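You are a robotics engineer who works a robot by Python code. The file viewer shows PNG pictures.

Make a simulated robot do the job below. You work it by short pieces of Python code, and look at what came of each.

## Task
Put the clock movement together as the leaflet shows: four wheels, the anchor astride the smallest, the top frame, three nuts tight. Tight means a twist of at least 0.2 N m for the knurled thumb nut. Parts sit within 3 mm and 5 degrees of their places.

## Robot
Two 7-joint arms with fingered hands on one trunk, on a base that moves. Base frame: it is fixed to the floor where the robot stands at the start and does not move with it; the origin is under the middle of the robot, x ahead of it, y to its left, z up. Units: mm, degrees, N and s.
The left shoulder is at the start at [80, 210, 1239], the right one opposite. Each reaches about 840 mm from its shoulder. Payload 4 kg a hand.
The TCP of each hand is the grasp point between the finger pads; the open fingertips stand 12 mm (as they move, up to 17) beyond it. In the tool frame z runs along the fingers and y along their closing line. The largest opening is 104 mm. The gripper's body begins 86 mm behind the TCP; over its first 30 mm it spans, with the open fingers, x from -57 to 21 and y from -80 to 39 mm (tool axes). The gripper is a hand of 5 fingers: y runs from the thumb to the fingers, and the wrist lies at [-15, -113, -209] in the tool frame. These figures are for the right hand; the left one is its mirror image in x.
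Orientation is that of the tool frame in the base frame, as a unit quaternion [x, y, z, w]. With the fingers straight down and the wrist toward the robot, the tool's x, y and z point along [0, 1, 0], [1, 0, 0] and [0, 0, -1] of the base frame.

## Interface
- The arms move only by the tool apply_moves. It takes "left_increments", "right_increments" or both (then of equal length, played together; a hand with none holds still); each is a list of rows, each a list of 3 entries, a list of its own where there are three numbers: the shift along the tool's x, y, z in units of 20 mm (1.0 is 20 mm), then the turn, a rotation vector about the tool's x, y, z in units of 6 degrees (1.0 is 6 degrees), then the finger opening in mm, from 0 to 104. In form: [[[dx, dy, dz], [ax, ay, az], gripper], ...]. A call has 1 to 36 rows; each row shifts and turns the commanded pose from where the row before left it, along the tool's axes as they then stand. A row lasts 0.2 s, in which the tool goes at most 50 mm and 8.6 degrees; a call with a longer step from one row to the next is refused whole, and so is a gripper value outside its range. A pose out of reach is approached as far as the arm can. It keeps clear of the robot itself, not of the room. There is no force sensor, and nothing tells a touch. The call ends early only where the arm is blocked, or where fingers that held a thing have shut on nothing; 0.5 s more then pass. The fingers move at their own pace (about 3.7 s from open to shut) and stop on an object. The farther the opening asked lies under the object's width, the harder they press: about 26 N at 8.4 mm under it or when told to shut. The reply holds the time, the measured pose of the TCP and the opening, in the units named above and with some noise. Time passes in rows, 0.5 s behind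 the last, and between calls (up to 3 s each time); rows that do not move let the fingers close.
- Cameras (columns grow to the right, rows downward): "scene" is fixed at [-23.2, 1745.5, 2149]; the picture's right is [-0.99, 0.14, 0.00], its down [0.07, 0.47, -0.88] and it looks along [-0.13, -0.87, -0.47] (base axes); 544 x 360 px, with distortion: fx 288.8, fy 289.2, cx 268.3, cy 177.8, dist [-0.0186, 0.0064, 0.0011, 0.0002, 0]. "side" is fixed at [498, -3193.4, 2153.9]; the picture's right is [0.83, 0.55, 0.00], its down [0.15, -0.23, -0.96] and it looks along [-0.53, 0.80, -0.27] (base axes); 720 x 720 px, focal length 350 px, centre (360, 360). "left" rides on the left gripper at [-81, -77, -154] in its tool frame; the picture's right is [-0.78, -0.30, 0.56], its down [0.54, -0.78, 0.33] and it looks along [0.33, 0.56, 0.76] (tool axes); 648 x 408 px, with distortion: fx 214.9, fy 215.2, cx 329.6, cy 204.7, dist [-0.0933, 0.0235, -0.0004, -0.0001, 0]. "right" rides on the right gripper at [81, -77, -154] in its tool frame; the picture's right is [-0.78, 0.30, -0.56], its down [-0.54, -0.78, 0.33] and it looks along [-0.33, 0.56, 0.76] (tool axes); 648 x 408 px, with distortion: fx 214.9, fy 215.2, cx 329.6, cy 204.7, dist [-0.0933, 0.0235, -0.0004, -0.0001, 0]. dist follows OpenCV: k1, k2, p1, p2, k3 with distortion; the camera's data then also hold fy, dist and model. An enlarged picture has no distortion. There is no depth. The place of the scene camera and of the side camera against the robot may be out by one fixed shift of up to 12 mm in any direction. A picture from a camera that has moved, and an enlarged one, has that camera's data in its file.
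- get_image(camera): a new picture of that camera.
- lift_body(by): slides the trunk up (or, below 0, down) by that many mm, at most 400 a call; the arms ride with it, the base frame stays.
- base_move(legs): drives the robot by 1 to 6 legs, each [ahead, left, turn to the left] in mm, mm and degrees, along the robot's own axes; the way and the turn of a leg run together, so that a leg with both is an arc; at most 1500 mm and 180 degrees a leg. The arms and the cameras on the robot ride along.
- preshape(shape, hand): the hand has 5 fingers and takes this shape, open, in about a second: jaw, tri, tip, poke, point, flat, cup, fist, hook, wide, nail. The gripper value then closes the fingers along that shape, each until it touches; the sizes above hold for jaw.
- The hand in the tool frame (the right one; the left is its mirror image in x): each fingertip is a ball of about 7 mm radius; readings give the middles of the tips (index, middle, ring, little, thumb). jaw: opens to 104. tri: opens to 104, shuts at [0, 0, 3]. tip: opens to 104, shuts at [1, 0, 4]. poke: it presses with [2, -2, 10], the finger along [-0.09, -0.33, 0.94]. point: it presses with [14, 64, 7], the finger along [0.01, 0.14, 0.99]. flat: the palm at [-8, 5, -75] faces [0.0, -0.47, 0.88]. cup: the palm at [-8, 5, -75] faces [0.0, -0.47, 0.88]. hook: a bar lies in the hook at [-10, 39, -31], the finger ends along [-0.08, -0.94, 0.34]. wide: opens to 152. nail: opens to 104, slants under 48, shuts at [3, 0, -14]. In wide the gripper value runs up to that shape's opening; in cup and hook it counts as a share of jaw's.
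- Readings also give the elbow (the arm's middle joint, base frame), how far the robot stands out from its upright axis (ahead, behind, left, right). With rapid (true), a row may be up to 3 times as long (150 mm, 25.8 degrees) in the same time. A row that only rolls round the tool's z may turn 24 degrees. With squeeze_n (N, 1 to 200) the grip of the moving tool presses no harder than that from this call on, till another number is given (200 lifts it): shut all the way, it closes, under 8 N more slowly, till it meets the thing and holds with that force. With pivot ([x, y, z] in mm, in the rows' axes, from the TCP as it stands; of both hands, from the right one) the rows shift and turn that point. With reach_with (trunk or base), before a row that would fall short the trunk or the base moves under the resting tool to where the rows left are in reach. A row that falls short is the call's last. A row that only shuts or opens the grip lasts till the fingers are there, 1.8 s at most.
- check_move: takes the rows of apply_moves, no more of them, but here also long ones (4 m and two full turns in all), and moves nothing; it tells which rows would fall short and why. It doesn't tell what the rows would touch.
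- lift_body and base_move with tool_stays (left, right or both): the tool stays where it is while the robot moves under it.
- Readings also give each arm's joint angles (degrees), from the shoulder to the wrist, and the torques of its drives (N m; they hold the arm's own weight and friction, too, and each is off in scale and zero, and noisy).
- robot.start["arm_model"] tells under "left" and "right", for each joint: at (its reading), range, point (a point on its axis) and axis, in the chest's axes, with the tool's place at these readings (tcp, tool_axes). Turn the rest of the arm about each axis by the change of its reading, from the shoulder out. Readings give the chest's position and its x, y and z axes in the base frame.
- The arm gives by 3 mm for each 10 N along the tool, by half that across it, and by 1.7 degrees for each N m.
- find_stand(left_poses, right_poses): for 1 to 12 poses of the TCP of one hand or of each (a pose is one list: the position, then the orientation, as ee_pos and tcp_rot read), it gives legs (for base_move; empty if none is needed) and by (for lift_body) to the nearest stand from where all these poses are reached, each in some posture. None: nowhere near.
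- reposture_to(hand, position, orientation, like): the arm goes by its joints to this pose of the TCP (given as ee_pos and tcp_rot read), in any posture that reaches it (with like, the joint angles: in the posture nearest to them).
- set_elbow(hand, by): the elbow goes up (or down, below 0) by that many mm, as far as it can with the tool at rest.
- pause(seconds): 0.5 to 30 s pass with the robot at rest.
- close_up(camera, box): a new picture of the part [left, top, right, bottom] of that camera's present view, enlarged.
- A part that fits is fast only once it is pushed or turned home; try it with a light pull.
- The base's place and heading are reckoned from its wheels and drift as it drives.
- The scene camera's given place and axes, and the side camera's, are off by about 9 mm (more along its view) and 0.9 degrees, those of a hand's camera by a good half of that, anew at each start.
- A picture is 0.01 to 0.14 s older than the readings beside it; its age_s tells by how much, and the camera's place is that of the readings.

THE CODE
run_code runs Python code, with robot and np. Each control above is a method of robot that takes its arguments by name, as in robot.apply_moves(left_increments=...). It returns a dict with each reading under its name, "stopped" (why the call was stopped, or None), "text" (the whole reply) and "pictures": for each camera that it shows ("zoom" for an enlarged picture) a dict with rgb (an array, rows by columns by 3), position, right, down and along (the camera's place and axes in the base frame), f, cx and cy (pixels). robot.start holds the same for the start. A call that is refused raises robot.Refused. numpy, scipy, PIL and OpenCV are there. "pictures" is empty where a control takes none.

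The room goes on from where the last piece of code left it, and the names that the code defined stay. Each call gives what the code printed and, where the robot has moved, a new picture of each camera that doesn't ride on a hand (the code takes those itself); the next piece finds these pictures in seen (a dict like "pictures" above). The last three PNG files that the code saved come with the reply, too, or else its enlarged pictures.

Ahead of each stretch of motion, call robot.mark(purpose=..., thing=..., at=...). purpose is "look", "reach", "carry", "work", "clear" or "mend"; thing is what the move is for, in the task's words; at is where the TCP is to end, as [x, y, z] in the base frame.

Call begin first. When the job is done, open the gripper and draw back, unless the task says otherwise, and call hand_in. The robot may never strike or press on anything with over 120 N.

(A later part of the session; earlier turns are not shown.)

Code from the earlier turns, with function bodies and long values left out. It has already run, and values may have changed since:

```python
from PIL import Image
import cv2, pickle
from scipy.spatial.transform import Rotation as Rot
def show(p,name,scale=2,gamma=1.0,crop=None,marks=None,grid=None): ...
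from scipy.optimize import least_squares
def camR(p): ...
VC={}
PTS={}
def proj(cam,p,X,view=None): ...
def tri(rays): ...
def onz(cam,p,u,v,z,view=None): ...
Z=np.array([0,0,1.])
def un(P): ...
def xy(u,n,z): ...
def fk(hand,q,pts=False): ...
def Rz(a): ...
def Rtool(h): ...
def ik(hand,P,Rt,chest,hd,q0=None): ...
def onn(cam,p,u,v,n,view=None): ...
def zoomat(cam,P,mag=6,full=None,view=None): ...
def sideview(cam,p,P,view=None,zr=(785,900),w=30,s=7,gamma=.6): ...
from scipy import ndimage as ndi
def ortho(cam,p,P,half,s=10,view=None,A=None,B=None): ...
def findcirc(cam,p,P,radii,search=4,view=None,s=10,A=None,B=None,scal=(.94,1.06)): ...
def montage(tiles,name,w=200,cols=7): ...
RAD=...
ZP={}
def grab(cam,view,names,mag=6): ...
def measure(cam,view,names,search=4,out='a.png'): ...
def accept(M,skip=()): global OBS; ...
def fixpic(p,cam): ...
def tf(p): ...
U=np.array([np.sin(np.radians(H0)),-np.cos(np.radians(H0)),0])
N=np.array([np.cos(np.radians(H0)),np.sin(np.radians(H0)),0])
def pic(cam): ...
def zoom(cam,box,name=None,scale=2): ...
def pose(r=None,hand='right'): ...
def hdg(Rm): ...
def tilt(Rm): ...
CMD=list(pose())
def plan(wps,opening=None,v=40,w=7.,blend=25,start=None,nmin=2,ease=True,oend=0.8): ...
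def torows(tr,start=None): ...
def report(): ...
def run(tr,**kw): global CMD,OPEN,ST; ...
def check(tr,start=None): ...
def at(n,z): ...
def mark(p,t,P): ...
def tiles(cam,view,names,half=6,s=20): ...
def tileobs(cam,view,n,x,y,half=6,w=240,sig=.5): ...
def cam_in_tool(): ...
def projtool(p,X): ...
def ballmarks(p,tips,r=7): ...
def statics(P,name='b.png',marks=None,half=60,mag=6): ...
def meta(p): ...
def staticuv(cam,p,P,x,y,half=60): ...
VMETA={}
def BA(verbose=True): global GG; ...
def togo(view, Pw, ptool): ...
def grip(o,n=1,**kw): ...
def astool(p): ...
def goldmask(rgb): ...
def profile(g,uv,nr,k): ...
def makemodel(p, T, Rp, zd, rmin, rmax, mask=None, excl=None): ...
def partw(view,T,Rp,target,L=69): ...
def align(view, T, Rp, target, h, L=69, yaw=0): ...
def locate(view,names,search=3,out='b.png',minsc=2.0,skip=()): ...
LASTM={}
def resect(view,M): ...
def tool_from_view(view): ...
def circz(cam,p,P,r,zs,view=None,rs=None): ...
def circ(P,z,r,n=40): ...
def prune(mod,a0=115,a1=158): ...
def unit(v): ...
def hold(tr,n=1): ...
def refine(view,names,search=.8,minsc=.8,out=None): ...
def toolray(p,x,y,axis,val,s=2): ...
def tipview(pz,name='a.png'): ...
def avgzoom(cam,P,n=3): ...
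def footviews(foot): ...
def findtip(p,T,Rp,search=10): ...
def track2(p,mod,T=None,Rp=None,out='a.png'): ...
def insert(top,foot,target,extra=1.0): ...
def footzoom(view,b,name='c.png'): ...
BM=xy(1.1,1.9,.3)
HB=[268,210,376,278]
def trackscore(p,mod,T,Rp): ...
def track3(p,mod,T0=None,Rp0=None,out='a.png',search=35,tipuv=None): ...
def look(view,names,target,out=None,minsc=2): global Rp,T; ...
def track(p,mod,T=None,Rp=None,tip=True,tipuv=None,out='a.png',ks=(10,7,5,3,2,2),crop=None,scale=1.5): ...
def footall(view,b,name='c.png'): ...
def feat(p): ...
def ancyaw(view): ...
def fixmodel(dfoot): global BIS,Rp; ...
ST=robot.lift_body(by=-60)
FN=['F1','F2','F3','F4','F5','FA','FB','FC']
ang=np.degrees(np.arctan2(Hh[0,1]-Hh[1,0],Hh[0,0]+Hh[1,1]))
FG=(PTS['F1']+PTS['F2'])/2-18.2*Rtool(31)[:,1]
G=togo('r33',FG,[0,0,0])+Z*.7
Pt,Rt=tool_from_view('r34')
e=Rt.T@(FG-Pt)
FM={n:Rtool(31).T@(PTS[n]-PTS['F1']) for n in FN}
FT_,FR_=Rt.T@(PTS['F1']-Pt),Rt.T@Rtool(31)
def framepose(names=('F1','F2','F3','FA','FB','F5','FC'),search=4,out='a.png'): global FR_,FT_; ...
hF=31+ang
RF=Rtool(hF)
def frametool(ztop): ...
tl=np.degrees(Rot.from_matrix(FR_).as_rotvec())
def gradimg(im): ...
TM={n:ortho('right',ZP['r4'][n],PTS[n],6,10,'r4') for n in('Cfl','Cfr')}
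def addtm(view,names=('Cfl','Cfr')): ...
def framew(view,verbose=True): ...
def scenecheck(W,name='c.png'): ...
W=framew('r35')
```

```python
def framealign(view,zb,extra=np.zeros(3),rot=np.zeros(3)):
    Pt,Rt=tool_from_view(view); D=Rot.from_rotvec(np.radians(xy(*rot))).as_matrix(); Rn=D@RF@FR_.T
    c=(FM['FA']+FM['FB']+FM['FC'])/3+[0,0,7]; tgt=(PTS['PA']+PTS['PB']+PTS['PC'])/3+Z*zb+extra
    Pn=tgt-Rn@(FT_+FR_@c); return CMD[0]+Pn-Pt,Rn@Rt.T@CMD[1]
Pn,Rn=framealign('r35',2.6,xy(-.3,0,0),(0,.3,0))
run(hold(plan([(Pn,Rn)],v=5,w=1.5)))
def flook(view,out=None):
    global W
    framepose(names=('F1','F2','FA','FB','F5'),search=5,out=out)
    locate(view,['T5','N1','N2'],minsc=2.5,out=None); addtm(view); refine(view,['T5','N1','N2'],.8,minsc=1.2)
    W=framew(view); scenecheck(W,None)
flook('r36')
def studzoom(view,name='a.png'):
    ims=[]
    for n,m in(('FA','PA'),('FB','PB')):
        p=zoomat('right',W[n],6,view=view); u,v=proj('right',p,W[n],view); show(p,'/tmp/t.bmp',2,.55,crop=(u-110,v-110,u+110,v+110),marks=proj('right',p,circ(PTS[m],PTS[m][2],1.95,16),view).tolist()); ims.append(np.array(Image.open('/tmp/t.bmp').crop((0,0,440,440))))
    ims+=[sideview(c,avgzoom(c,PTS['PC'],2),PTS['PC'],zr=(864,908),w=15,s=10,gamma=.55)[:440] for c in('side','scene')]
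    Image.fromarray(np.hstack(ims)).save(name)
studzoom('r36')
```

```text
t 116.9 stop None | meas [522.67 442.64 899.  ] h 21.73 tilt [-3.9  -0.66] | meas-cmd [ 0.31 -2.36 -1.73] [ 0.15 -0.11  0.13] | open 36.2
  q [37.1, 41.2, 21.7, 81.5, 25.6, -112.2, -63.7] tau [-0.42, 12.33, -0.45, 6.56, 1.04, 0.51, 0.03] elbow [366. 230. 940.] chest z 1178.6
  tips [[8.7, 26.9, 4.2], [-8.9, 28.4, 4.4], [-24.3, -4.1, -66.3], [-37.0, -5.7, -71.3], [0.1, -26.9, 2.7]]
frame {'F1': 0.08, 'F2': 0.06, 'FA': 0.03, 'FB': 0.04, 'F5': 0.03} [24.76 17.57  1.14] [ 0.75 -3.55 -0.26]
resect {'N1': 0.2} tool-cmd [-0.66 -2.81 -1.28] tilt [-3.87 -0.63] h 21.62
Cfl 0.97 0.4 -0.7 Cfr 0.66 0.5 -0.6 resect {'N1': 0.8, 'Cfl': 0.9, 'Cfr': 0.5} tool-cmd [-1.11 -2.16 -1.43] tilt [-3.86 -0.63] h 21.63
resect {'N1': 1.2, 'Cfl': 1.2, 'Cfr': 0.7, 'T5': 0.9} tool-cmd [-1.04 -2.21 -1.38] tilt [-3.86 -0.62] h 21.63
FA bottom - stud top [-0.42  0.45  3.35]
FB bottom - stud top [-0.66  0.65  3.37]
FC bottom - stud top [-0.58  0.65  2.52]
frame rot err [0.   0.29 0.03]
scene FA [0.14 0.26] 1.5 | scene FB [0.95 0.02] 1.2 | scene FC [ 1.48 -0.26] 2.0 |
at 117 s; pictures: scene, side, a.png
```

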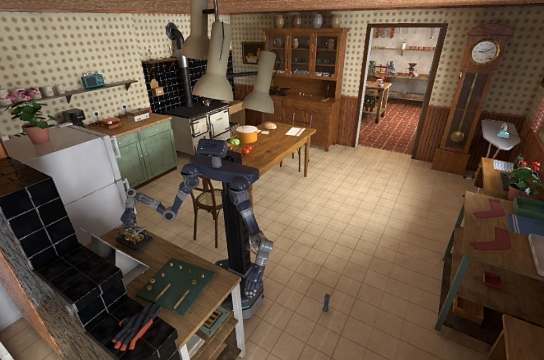

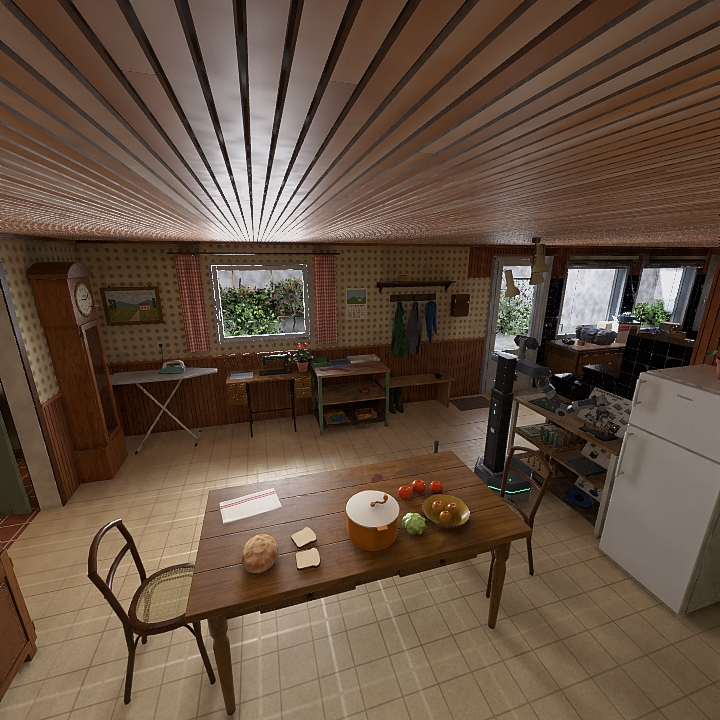

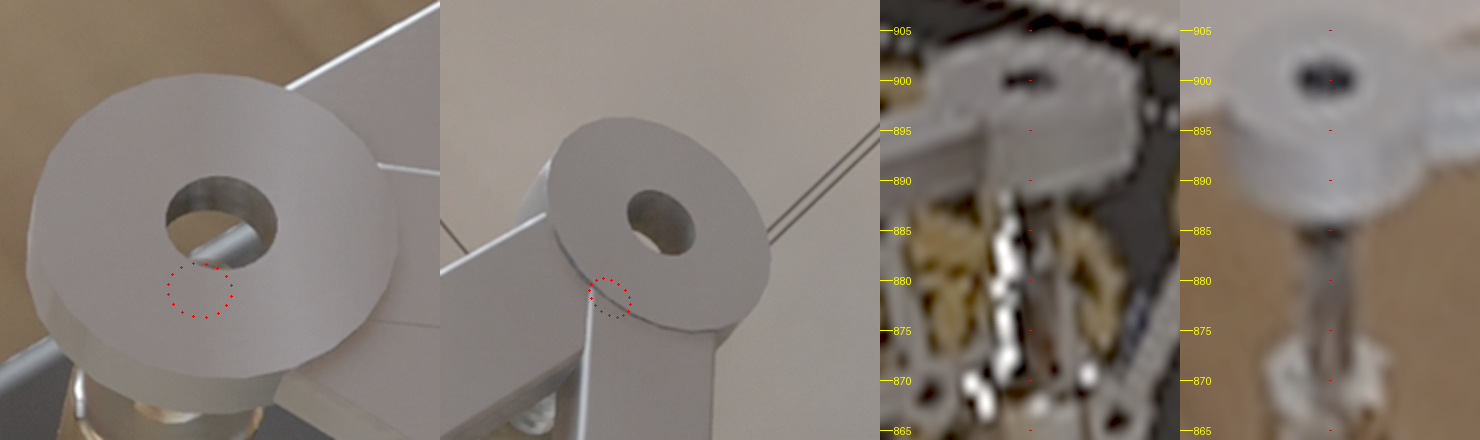

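```python
d=xy(.3,-.5,0); Rn=Rot.from_rotvec(np.radians(-.1)*N).as_matrix()@CMD[1]
run([(CMD[0]+d-Z*z,Rn,0) for z in(.8,2.5,4.5,6.5,8.5)])
flook('r37'); studzoom('r37')
```

```text
t 118.3 stop None | meas [521.86 442.19 890.7 ] h 21.62 tilt [-3.9  -0.66] | meas-cmd [-0.8  -2.31 -1.53] [ 0.15 -0.01  0.02] | open 36.4
  q [37.1, 40.2, 21.8, 81.3, 25.6, -111.2, -64.4] tau [-0.11, 12.52, -0.53, 6.48, 1.19, 0.43, -0.07] elbow [362. 225. 938.] chest z 1178.6
  tips [[8.7, 26.9, 4.2], [-8.9, 28.4, 4.4], [-24.3, -4.1, -66.3], [-37.0, -5.7, -71.3], [0.1, -26.9, 2.7]]
frame {'F1': 0.09, 'F2': 0.19, 'FA': 0.03, 'FB': 0.07, 'F5': 0.06} [24.79 17.52  1.21] [ 0.85 -3.49 -0.36]
resect {} tool-cmd [-1.17 -2.5  -0.63] tilt [-3.82 -0.65] h 21.59
Cfl 0.96 0.2 -0.5 Cfr 0.68 0.4 -0.1 resect {'Cfl': 0.4, 'Cfr': 0.4} tool-cmd [-1.27 -2.17 -0.78] tilt [-3.85 -0.63] h 21.50
resect {'Cfl': 0.4, 'Cfr': 0.4} tool-cmd [-1.27 -2.17 -0.78] tilt [-3.85 -0.63] h 21.50
FA bottom - stud top [-0.37 -0.   -4.51]
FB bottom - stud top [-0.58  0.2  -4.71]
FC bottom - stud top [-0.5   0.12 -5.6 ]
frame rot err [-0.13  0.3   0.01]
scene FA [-0.67  0.7 ] 1.0 | scene FB [0.15 0.21] 0.9 | scene FC [ 2.66 -0.92] 1.4 |
at 118 s; pictures: scene, side, a.png
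```

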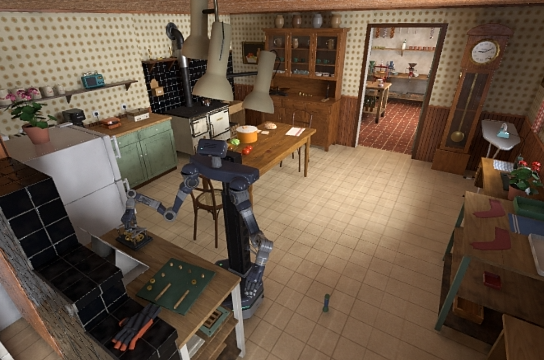

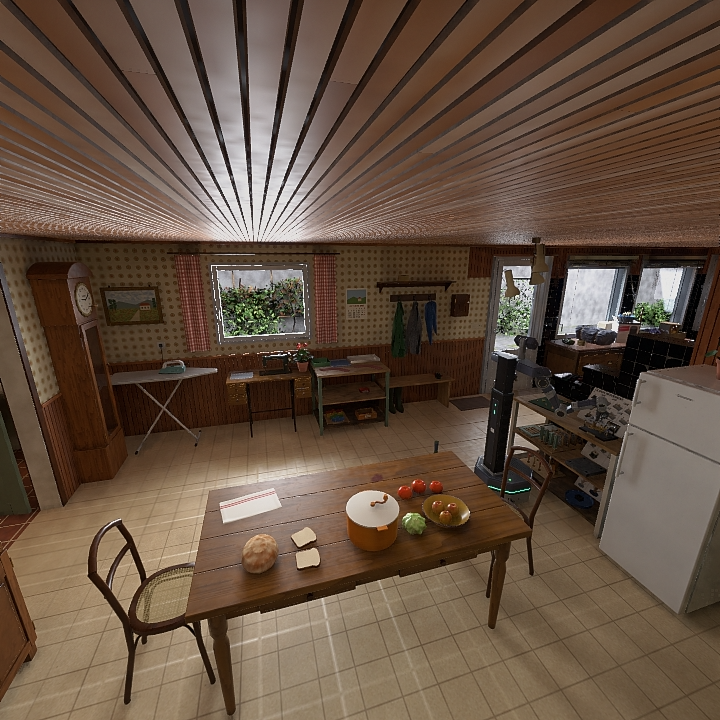

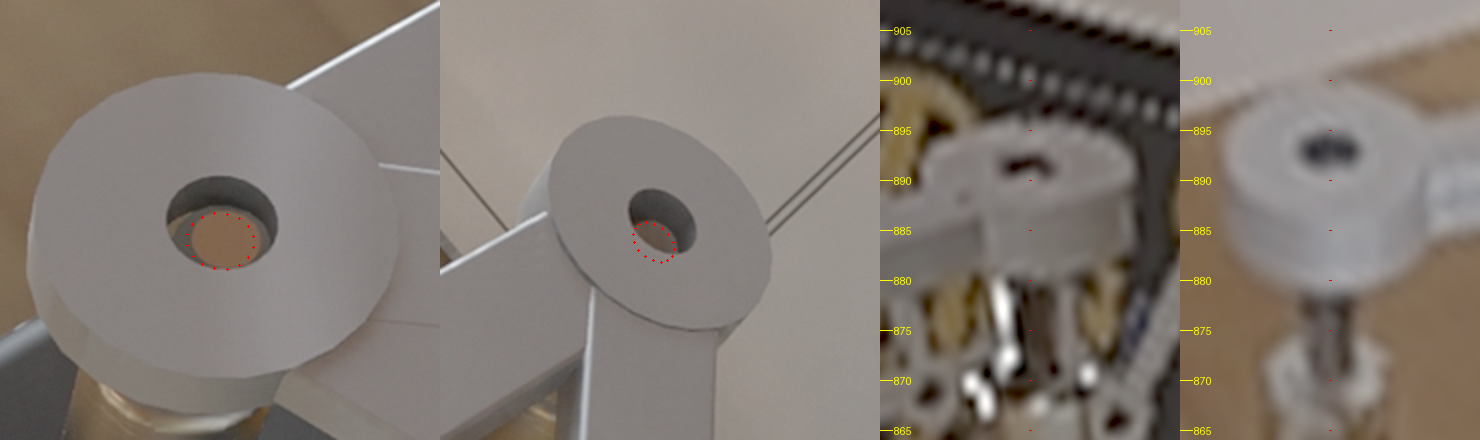

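```python
tau0=ST['right_joint torques']
d=xy(.3,0,0)
run([(CMD[0]+d-Z*z,CMD[1],0) for z in(3,6,8.5,11)])
if ST['right_joint torques'][3]>tau0[3]-1.6:
    run([(CMD[0]-Z*z,CMD[1],0) for z in(2,4,6)])
framepose(names=('F1','F2','FA','FB','F5'),search=5,out='c.png')
locate('r38',['PA','PB'],minsc=2.5,out=None); addtm('r38'); refine('r38',['PA','PB'],.6,minsc=1.2)
W=framew('r38'); studzoom('r38')
```

```text
t 119.5 stop None | meas [521.82 444.04 881.3 ] h 21.73 tilt [-3.9  -0.66] | meas-cmd [-1.13 -0.47  0.07] [ 0.15 -0.01  0.13] | open 36.4
  q [37.2, 39.3, 21.8, 80.3, 25.7, -109.7, -65.3] tau [0.35, 13.2, -0.5, 6.11, 1.11, 0.55, -0.06] elbow [363. 226. 938.] chest z 1178.6
  tips [[8.7, 26.9, 4.2], [-8.9, 28.4, 4.4], [-24.3, -4.1, -66.3], [-37.0, -5.7, -71.3], [0.1, -26.9, 2.7]]
t 120.2 stop None | meas [522.08 442.39 877.2 ] h 21.73 tilt [-3.86 -0.5 ] | meas-cmd [-0.87 -2.11  1.97] [ 0.31 -0.05  0.13] | open 36.3
  q [37.2, 38.8, 21.8, 80.2, 25.8, -109.0, -65.7] tau [0.47, 10.92, -0.71, 5.13, 0.6, 0.51, -0.16] elbow [360. 222. 932.] chest z 1179.5
  tips [[8.7, 26.9, 4.2], [-8.9, 28.4, 4.4], [-24.3, -4.1, -66.3], [-37.0, -5.7, -71.3], [0.1, -26.9, 2.7]]
frame {'F1': 0.29, 'F2': 0.36, 'FA': 0.04, 'F5': 0.11} [24.8  17.87  1.41] [ 1.02 -3.91  0.01]
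resect {} tool-cmd [-1.65 -1.89  1.85] tilt [-3.76 -0.44] h 21.64
Cfl 0.95 -0.4 0.0 Cfr 0.66 -0.2 0.4 resect {'Cfl': 0.4, 'Cfr': 0.4} tool-cmd [-1.22 -2.02  1.66] tilt [-3.77 -0.44] h 21.55
resect {'Cfl': 0.8, 'Cfr': 0.3, 'PB': 0.6} tool-cmd [-1.17 -2.    1.48] tilt [-3.76 -0.46] h 21.55
FA bottom - stud top [ -0.33   0.73 -20.01]
FB bottom - stud top [  0.     0.93 -19.93]
FC bottom - stud top [  0.06  -0.14 -19.15]
frame rot err [ 0.03 -0.25 -0.31]
at 120 s; pictures: scene, side, c.png, a.png
```

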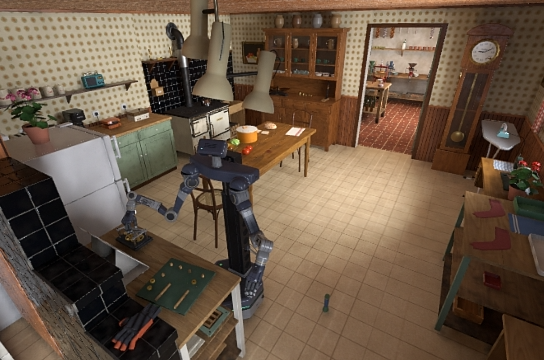

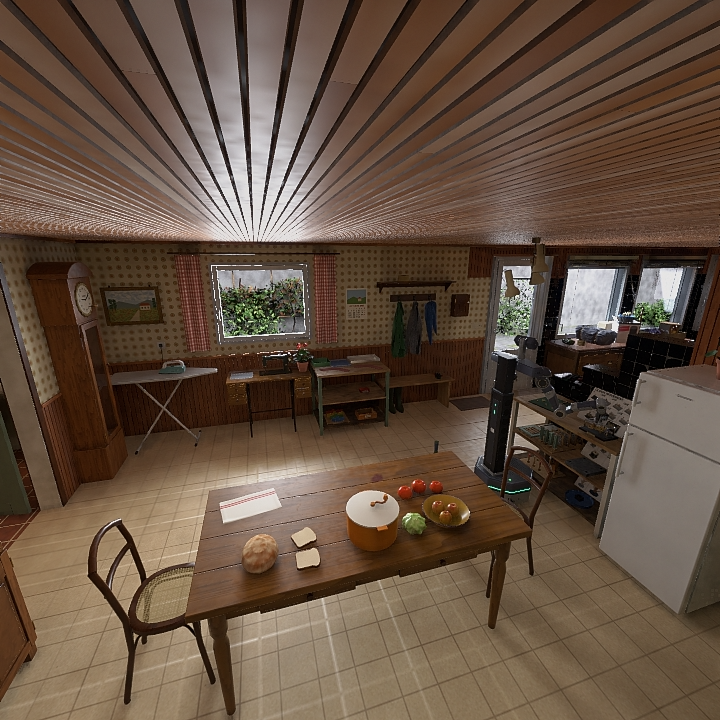

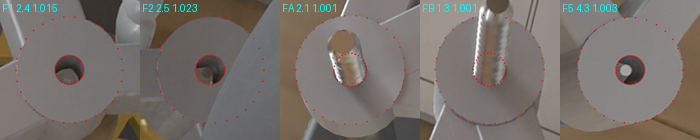

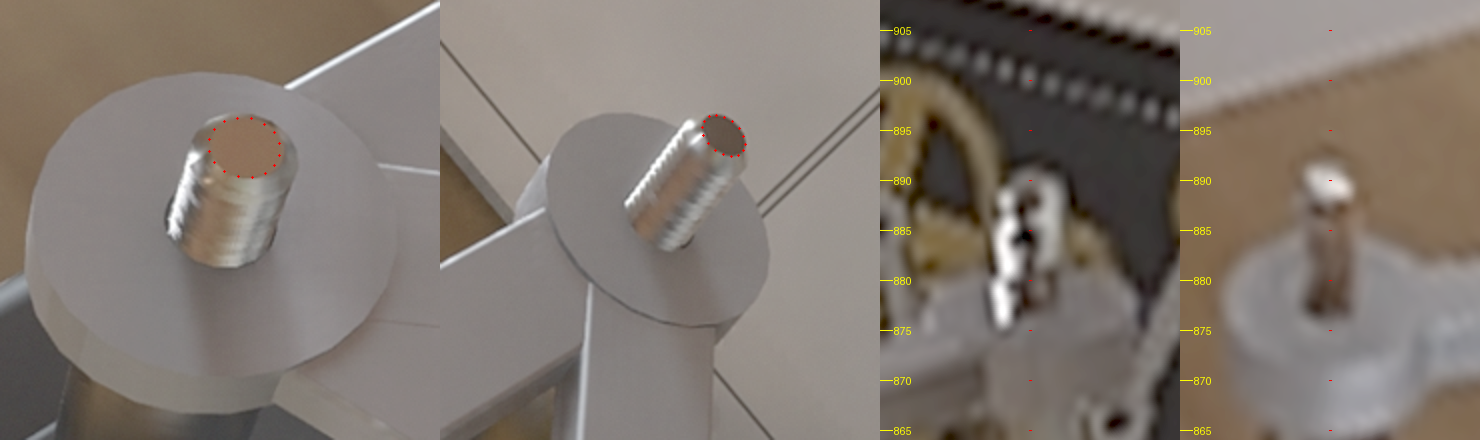

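```python
mark('clear','top frame',CMD[0]+Z*60)
grip(54)
ST=robot.lift_body(by=60); CMD[0]=CMD[0]+Z*60; report()
ZF=877.7
for f_,b_ in zip(FN,('B1','B2','B3','B4','B5','PA','PB','PC')): PTS['H'+f_[1]]=at(b_,ZF); RAD['H'+f_[1]]=RAD[f_] if b_[0]=='B' else [10.45]
HN=['H'+f_[1] for f_ in FN]
locate('r39',HN+['PA','PB'],minsc=2.2,out=None); addtm('r39'); refine('r39',HN+['PA','PB'],.8,minsc=1.5,out='b.png')
pz=zoomat('right',at('B2',860),2.6,view='r39'); show(pz,'a.png',1.5,.6)
Image.fromarray(np.hstack([sideview('side',avgzoom('side',PTS[n],2),PTS[n],zr=(850,896),w=15,s=10,gamma=.55) for n in('PA','PB','B5','PC')])).save('c.png')
```

```text
t 121.7 stop None | meas [521.79 442.27 875.  ] h 21.62 tilt [-3.9  -0.66] | meas-cmd [-1.16 -2.24 -0.23] [ 0.15 -0.01  0.02] | open 54.8
  q [37.2, 38.6, 21.9, 79.9, 25.8, -108.8, -65.9] tau [-0.2, 11.18, -0.62, 5.77, 0.77, 0.3, -0.07] elbow [363. 217. 934.] chest z 1179.4
  tips [[8.5, 34.5, 3.8], [-8.7, 34.6, 4.1], [-24.9, -6.8, -55.8], [-35.4, -9.0, -61.2], [-0.6, -34.5, 3.4]]
t 123.0 stop None | meas [522.58 442.43 933.1 ] h 21.62 tilt [-3.9  -0.66] | meas-cmd [-0.37 -2.07 -2.13] [ 0.15 -0.01  0.02] | open 54.8
  q [37.6, 38.5, 21.2, 80.0, 26.2, -108.8, -65.5] tau [-0.04, 11.52, -0.62, 5.96, 0.76, 0.21, -0.02] elbow [359. 219. 993.] chest z 1237.9
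  tips [[8.5, 34.5, 3.8], [-8.7, 34.6, 4.1], [-24.9, -6.8, -55.8], [-35.4, -9.0, -61.2], [-0.6, -34.5, 3.4]]
resect {'H1': 0.5, 'H2': 0.7, 'H5': 0.3} tool-cmd [-0.79 -2.23 -1.5 ] tilt [-3.86 -0.52] h 21.60
Cfl 0.98 0.4 0.0 Cfr 0.70 0.3 0.3 resect {'H1': 1.3, 'H2': 0.8, 'H5': 0.8, 'Cfl': 0.6, 'Cfr': 0.9} tool-cmd [-0.83 -2.32 -1.25] tilt [-3.93 -0.54] h 21.55
resect {'H1': 0.9, 'H2': 1.1, 'H5': 0.9, 'Cfl': 1.4, 'Cfr': 1.2, 'HA': 1.6, 'PB': 0.3} tool-cmd [-0.82 -2.45 -1.27] tilt [-3.92 -0.5 ] h 21.60
at 123 s; pictures: scene, side, b.png, a.png, c.png
```

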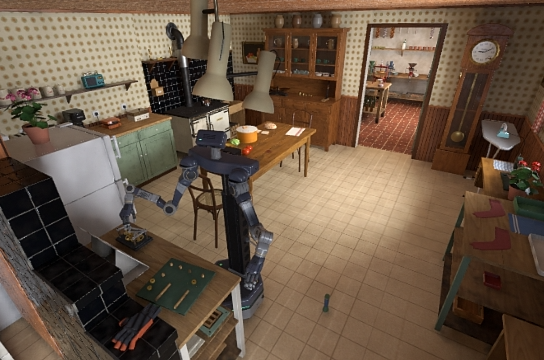

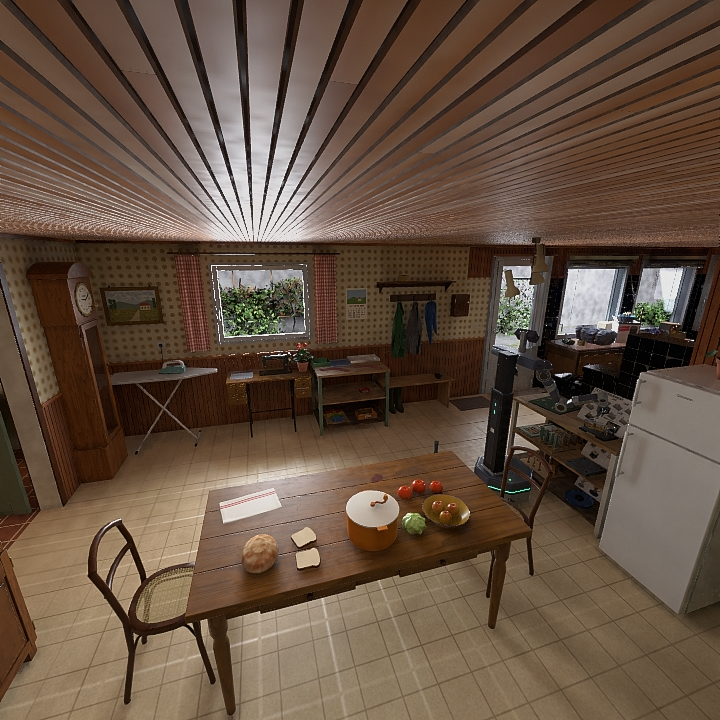

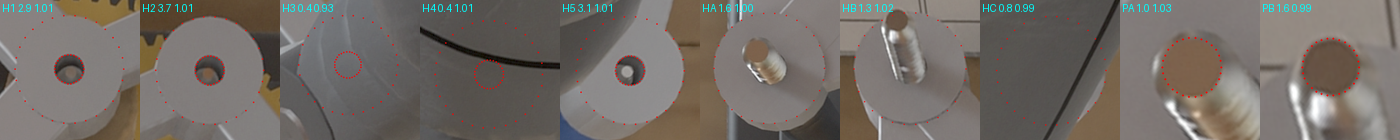

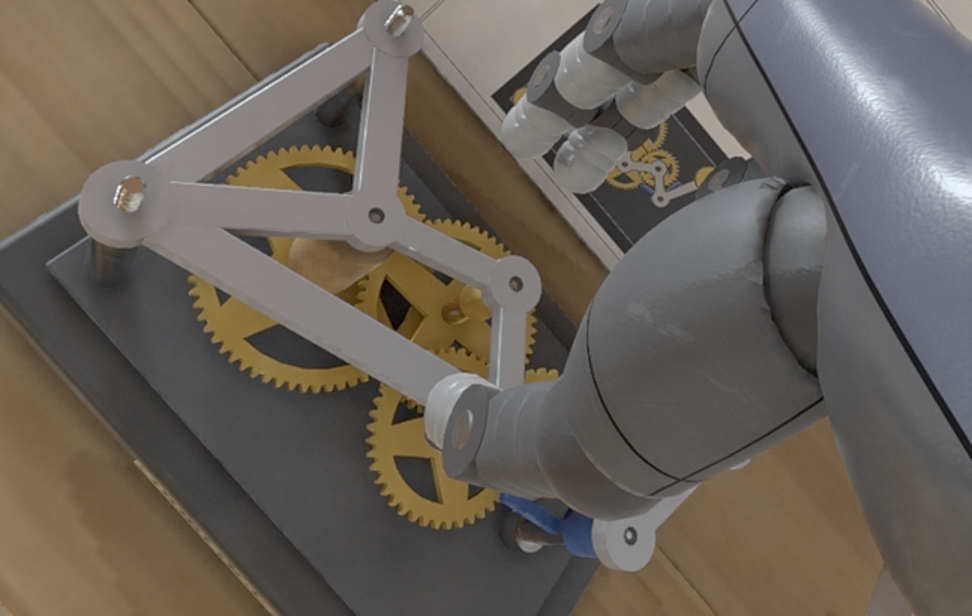

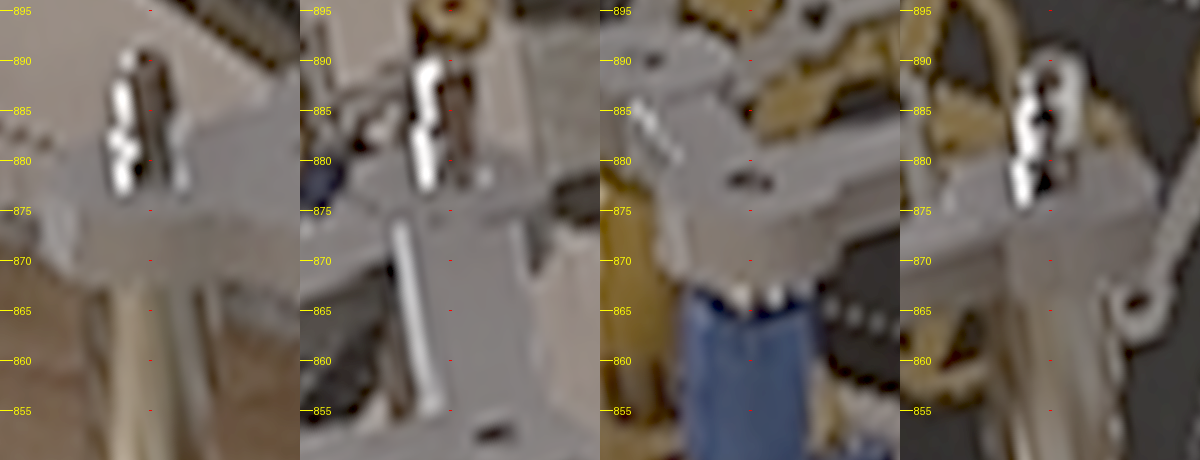

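```python
import re
def sweep(P,h0,h1,step=20,o=0):
    n=max(1,int(np.ceil(abs(h1-h0)/step))); return [(P,Rtool(h),o) for h in np.linspace(h0,h1,n+1)[1:]]
for n in('PA','PB','PC'):
    P=at(n,896)
    for sgn in(1,-1):
        tr=[(P+Z*30,Rtool(20),40),(P,Rtool(20),40)]+sweep(P,20,20+sgn*200,10,40)
        r=robot.check_move(right_increments=torows(tr)); print(n,sgn,r['text'].split('\nright fingertips')[0][:420])
```

```text
PA 1 right hand would fall short: row 20, 21, 22 (row 20: joint 7 at its end (1 is at the shoulder); short by 1.0 mm and 12.0 degrees; another posture of the arm reaches the last pose; with reach_with the robot looks for a place from which the rows are in reach)
PA -1 every row is in reach
PB 1 right hand would fall short: row 17, 18, 19, 20, 21, 22 (row 17: joint 6, 7 at its end (1 is at the shoulder); short by 2.0 mm and 6.0 degrees; another posture of the arm reaches the last pose; with reach_with the robot looks for a place from which the rows are in reach)
PB -1 every row is in reach
PC 1 right hand would fall short: row 6, 7, 8, 9, 10, 11, 12, 13, 14, 15, 16, 17, 18, 19, 20, 21, 22 (row 6: joint 4 at its end (1 is at the shoulder); short by 2.0 mm and 5.0 degrees; another posture of the arm reaches the last pose; with reach_with the robot looks for a place from which the rows are in reach)
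PC -1 right hand would fall short: row 20, 21, 22 (row 20: joint 4 at its end (1 is at the shoulder); short by 3.0 mm and 6.0 degrees; no clear posture reaches the last pose from here; it does with the base 71.0 mm ahead and -71.0 to the left; it does with the tool turned by [22.0, -20.0, 0.0] degrees about the base axes; with reach_with the robot looks for a place from which the rows are in reach)
at 123 s; pictures: scene, side
```

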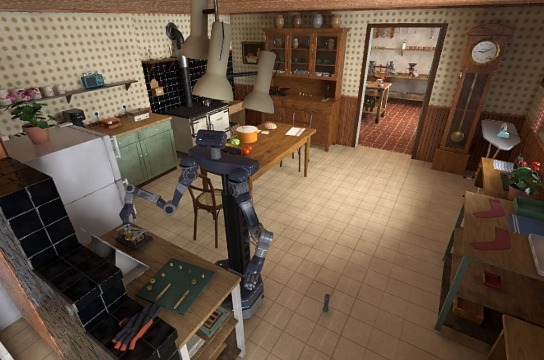

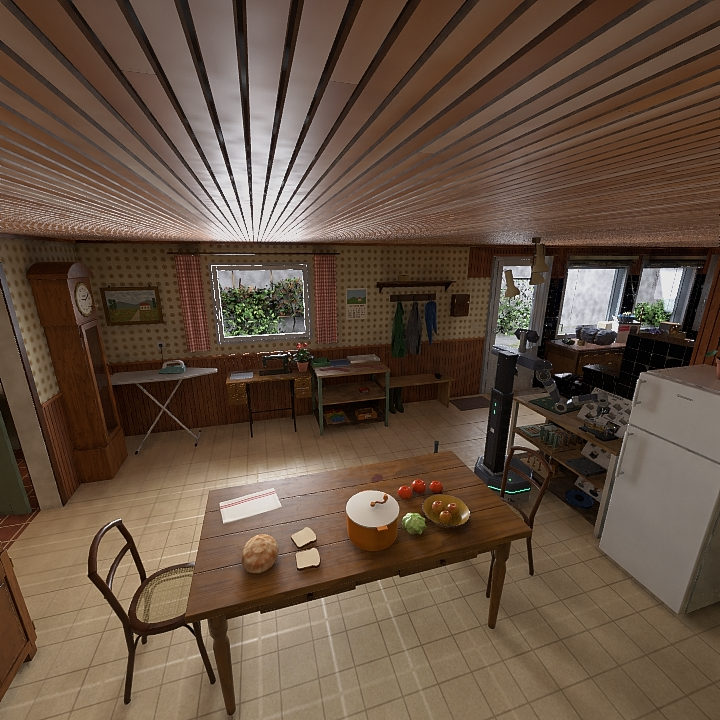

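```python
mark('reach','first nut',PTS['N3'])
tr=hold(plan([(xy(400,455,925),Rtool(24)),(at('N3',865)+BM,Rtool(30)),(at('N3',830)+BM,None)],42,blend=30),2)
run(tr)
def nutdir(zt,search=4,Rp=np.eye(3),out='a.png',c0=(0,0)):
    p=zoom('right',HB); P,k,sc,vis=findcirc('tool',astool(p),np.array([c0[0],c0[1],zt]),[13.55,3.1],search,A=-Rp[:,0],B=Rp[:,1]); print('nut in tool',P,'k %.3f'%k,'sc %.1f'%sc)
    if out: show(p,out,1.5,.65,marks=projtool(p,np.vstack([circ(P,P[2],13.55),circ(P,P[2],3.1,12)])).tolist())
    return P
def pickcorr(n):
    Pm,Rm=pose(); pz=pic('right'); VMETA['t']=meta(pz); VC.pop('t',None); zc=tool_from_view('t')[0][2]
    zt=(Pm[2]+zc+CMD[0][2]+.3)/3-PTS[n][2]; return nutdir(zt,5)
Pq=pickcorr('N3')
```

```text
t 128.1 stop None | meas [-113.51  522.6   827.9 ] h 30.11 tilt [0. 0.] | meas-cmd [ 2.03 -2.61 -2.4 ] [0.   0.   0.11] | open 41.4
  q [-34.5, 37.6, -12.8, 58.6, -2.5, -59.6, 17.3] tau [0.18, 12.14, 0.75, 7.37, -0.08, 0.94, -0.11] elbow [173. 218. 989.] chest z 1238.4
  tips [[8.0, 27.7, 3.8], [-9.2, 27.4, 3.8], [-24.8, -6.4, -55.5], [-36.2, -8.4, -61.8], [0.2, -28.9, 3.5]]
nut in tool [ 0.58  2.49 22.13] k 1.008 sc 4.3
at 128 s; pictures: scene, side, a.png
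```

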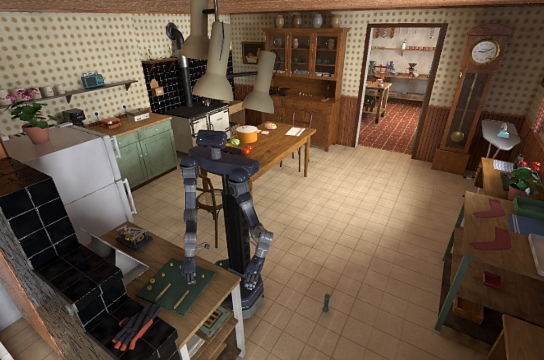

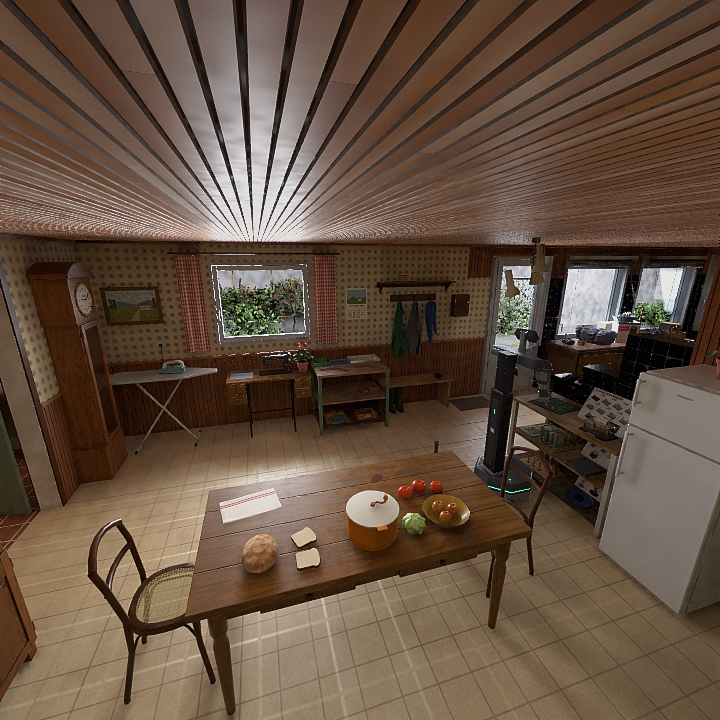

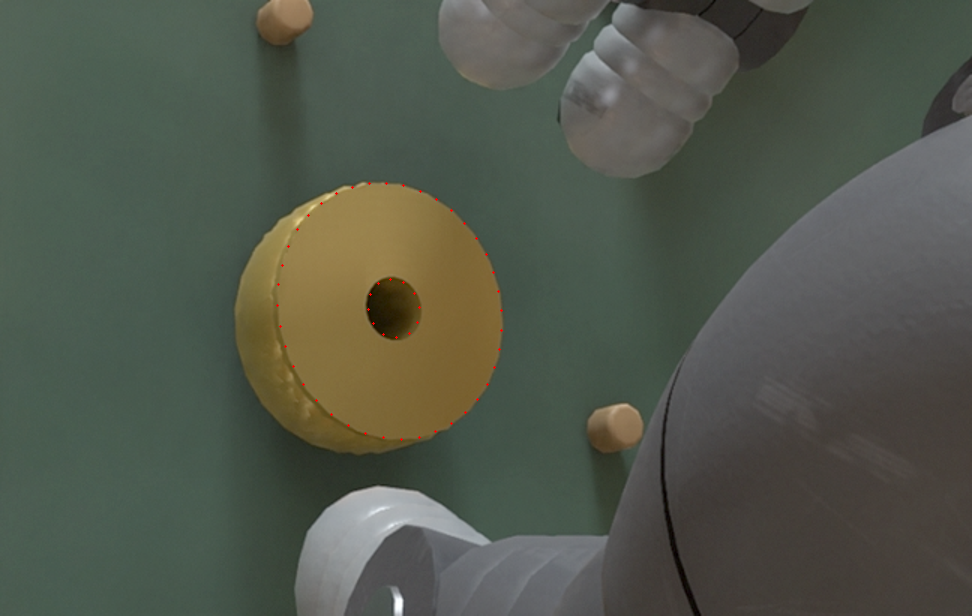

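```python
print('peg',toolray(zoom('right',HB),292,14,2,Pq[2]+9.8,1.5)-Pq)
G=CMD[0]+CMD[1]@(Pq-[0,.5,-.6])
run(hold(plan([(G+Z*11,None),(G,None)],35,v=11,blend=5)))
Pq=pickcorr('N3')
if np.hypot(Pq[0],Pq[1]-.5)<1.8:
    grip(0,squeeze_n=20)
    NZ=Pq[2]; NC=nutdir(NZ)
    _=statics(PTS['N3'],'c.png',half=40)
```

```text
peg [21.01 29.14  9.8 ]
t 129.4 stop None | meas [-117.09  524.36  805.5 ] h 30.11 tilt [0. 0.] | meas-cmd [-0.05 -2.28 -2.07] [0.   0.   0.11] | open 33.3
  q [-34.9, 37.7, -12.9, 54.5, -2.9, -55.7, 18.1] tau [-0.25, 12.34, 0.47, 7.2, -0.19, 0.89, -0.06] elbow [170. 223. 987.] chest z 1238.4
  tips [[8.4, 23.7, 4.0], [-9.5, 25.2, 4.0], [-24.8, -6.4, -55.5], [-36.6, -8.1, -61.6], [-0.3, -25.8, 3.1]]
nut in tool [-0.98 -0.9   0.76] k 1.019 sc 3.0
t 130.9 stop None | meas [-117.02  524.29  805.5 ] h 30.11 tilt [0. 0.] | meas-cmd [ 0.01 -2.36 -2.07] [0.   0.   0.11] | open 19.3
  q [-34.9, 37.7, -12.9, 54.5, -2.9, -55.7, 18.1] tau [-0.14, 12.83, 0.59, 7.21, -0.19, 0.91, -0.06] elbow [170. 223. 987.] chest z 1238.4
  tips [[8.0, 15.8, 4.5], [-10.7, 17.3, 2.9], [-25.4, -7.5, -61.0], [-36.5, -8.4, -67.0], [0.5, -16.1, 3.3]]
nut in tool [-0.98  2.14  0.76] k 1.018 sc 1.9
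at 131 s; pictures: scene, side, a.png, c.png
```

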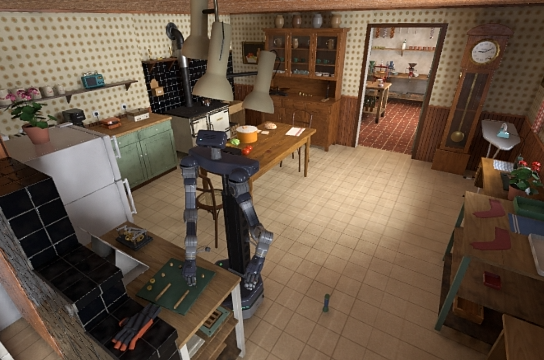

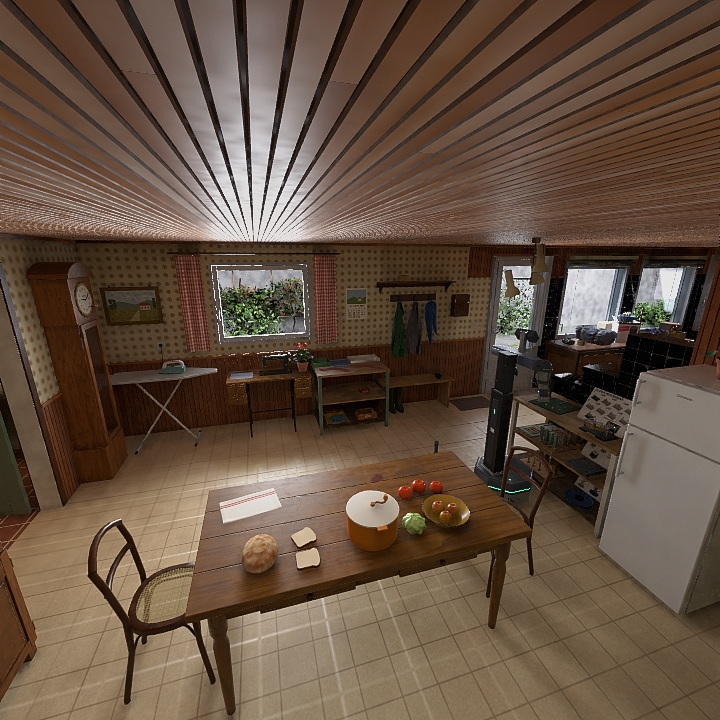

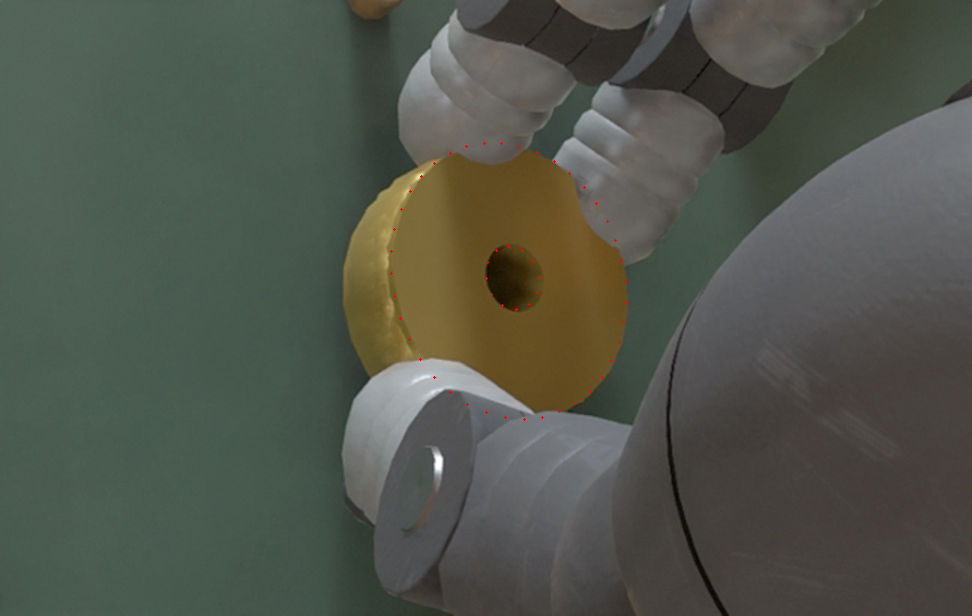

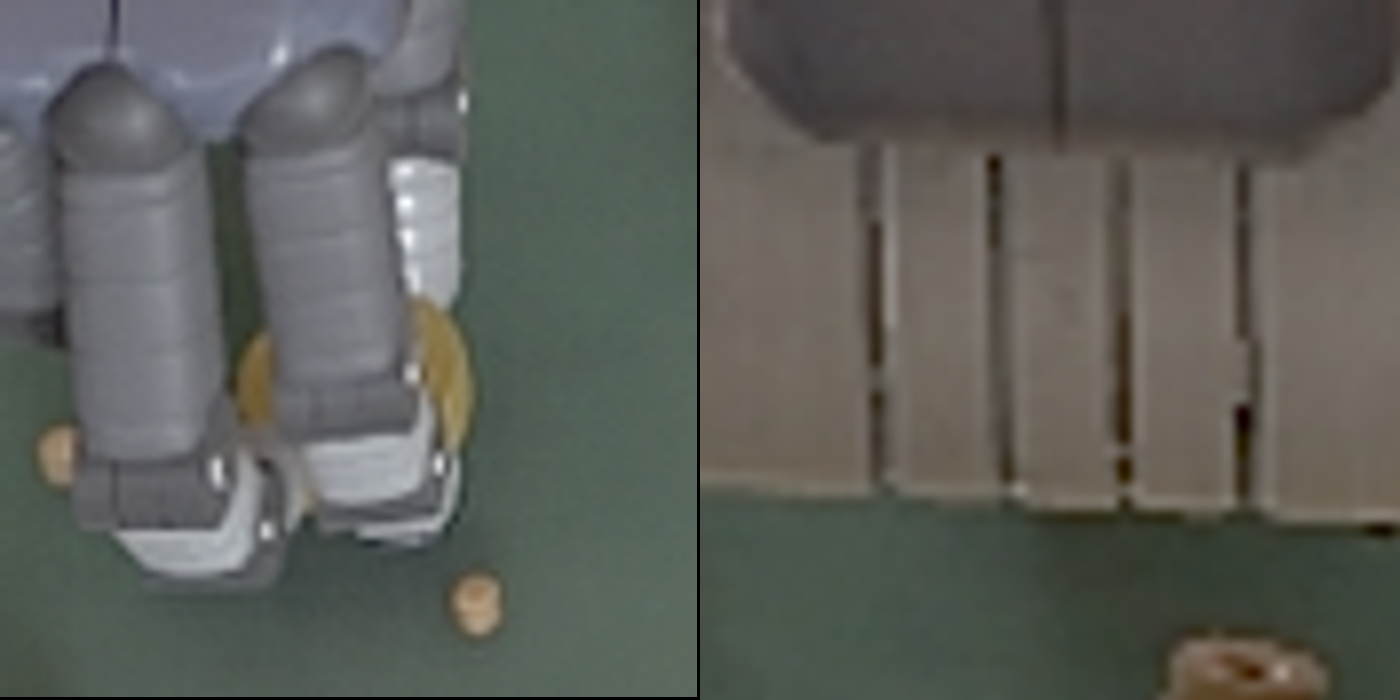

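```python
mark('carry','first nut',at('PA',900))
tr=hold(plan([(CMD[0]+Z*40,None),(xy(330,420,935),Rtool(52)),(at('PA',932),Rtool(60)),(at('PA',912),None)],blend=25),2)
run(tr)
NC=nutdir(NZ,out='a.png')
LM=['H1','H2','H3','H4','H5','PB','PC']
def plook(view,names,out='b.png'):
    locate(view,names,minsc=2.4,out=None); addtm(view); refine(view,names,.6,minsc=1.8,out=out)
plook('r40',LM)
Pt,Rt=tool_from_view('r40'); Wn=Pt+Rt@NC; print('nut top - stud top',un(Wn-PTS['PA']))
def nutside(n,name='c.png',zr=(866,926)):
    Image.fromarray(np.hstack([sideview(c,avgzoom(c,PTS[n],3),PTS[n],zr=zr,w=27,s=12,gamma=.55) for c in('side','scene')])).save(name)
nutside('PA')
```

```text
t 136.1 stop None | meas [447.48 400.16 911.8 ] h 59.89 tilt [0.14 0.18] | meas-cmd [-1.3  -1.64 -0.2 ] [ 0.18 -0.14 -0.11] | open 17.5
  q [68.0, 34.8, -31.3, 84.7, 59.0, -111.1, -77.7] tau [0.12, 8.85, 1.98, 5.57, 0.82, 0.11, -0.02] elbow [411. 129. 982.] chest z 1238.4
  tips [[8.0, 15.8, 4.5], [-9.1, 17.4, 5.0], [-24.9, -3.7, -66.1], [-37.2, -6.3, -70.9], [0.4, -16.0, 3.4]]
nut in tool [-1.49  1.99  0.76] k 0.984 sc 1.8
resect {'H2': 0.4, 'H3': 0.3, 'H4': 0.5} tool-cmd [-1.24 -2.06  0.06] tilt [0.18 0.11] h 59.79
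Cfl 0.95 0.2 -0.5 resect {'H2': 0.4, 'H3': 0.8, 'H4': 0.4, 'Cfl': 1.0} tool-cmd [-1.26 -1.78  0.05] tilt [0.12 0.15] h 59.70
resect {'H2': 0.4, 'H3': 0.9, 'H4': 0.4, 'Cfl': 1.0} tool-cmd [-1.26 -1.78  0.05] tilt [0.12 0.15] h 59.70
nut top - stud top [-2.22  0.52 21.34]
at 136 s; pictures: scene, side, a.png, b.png, c.png
```

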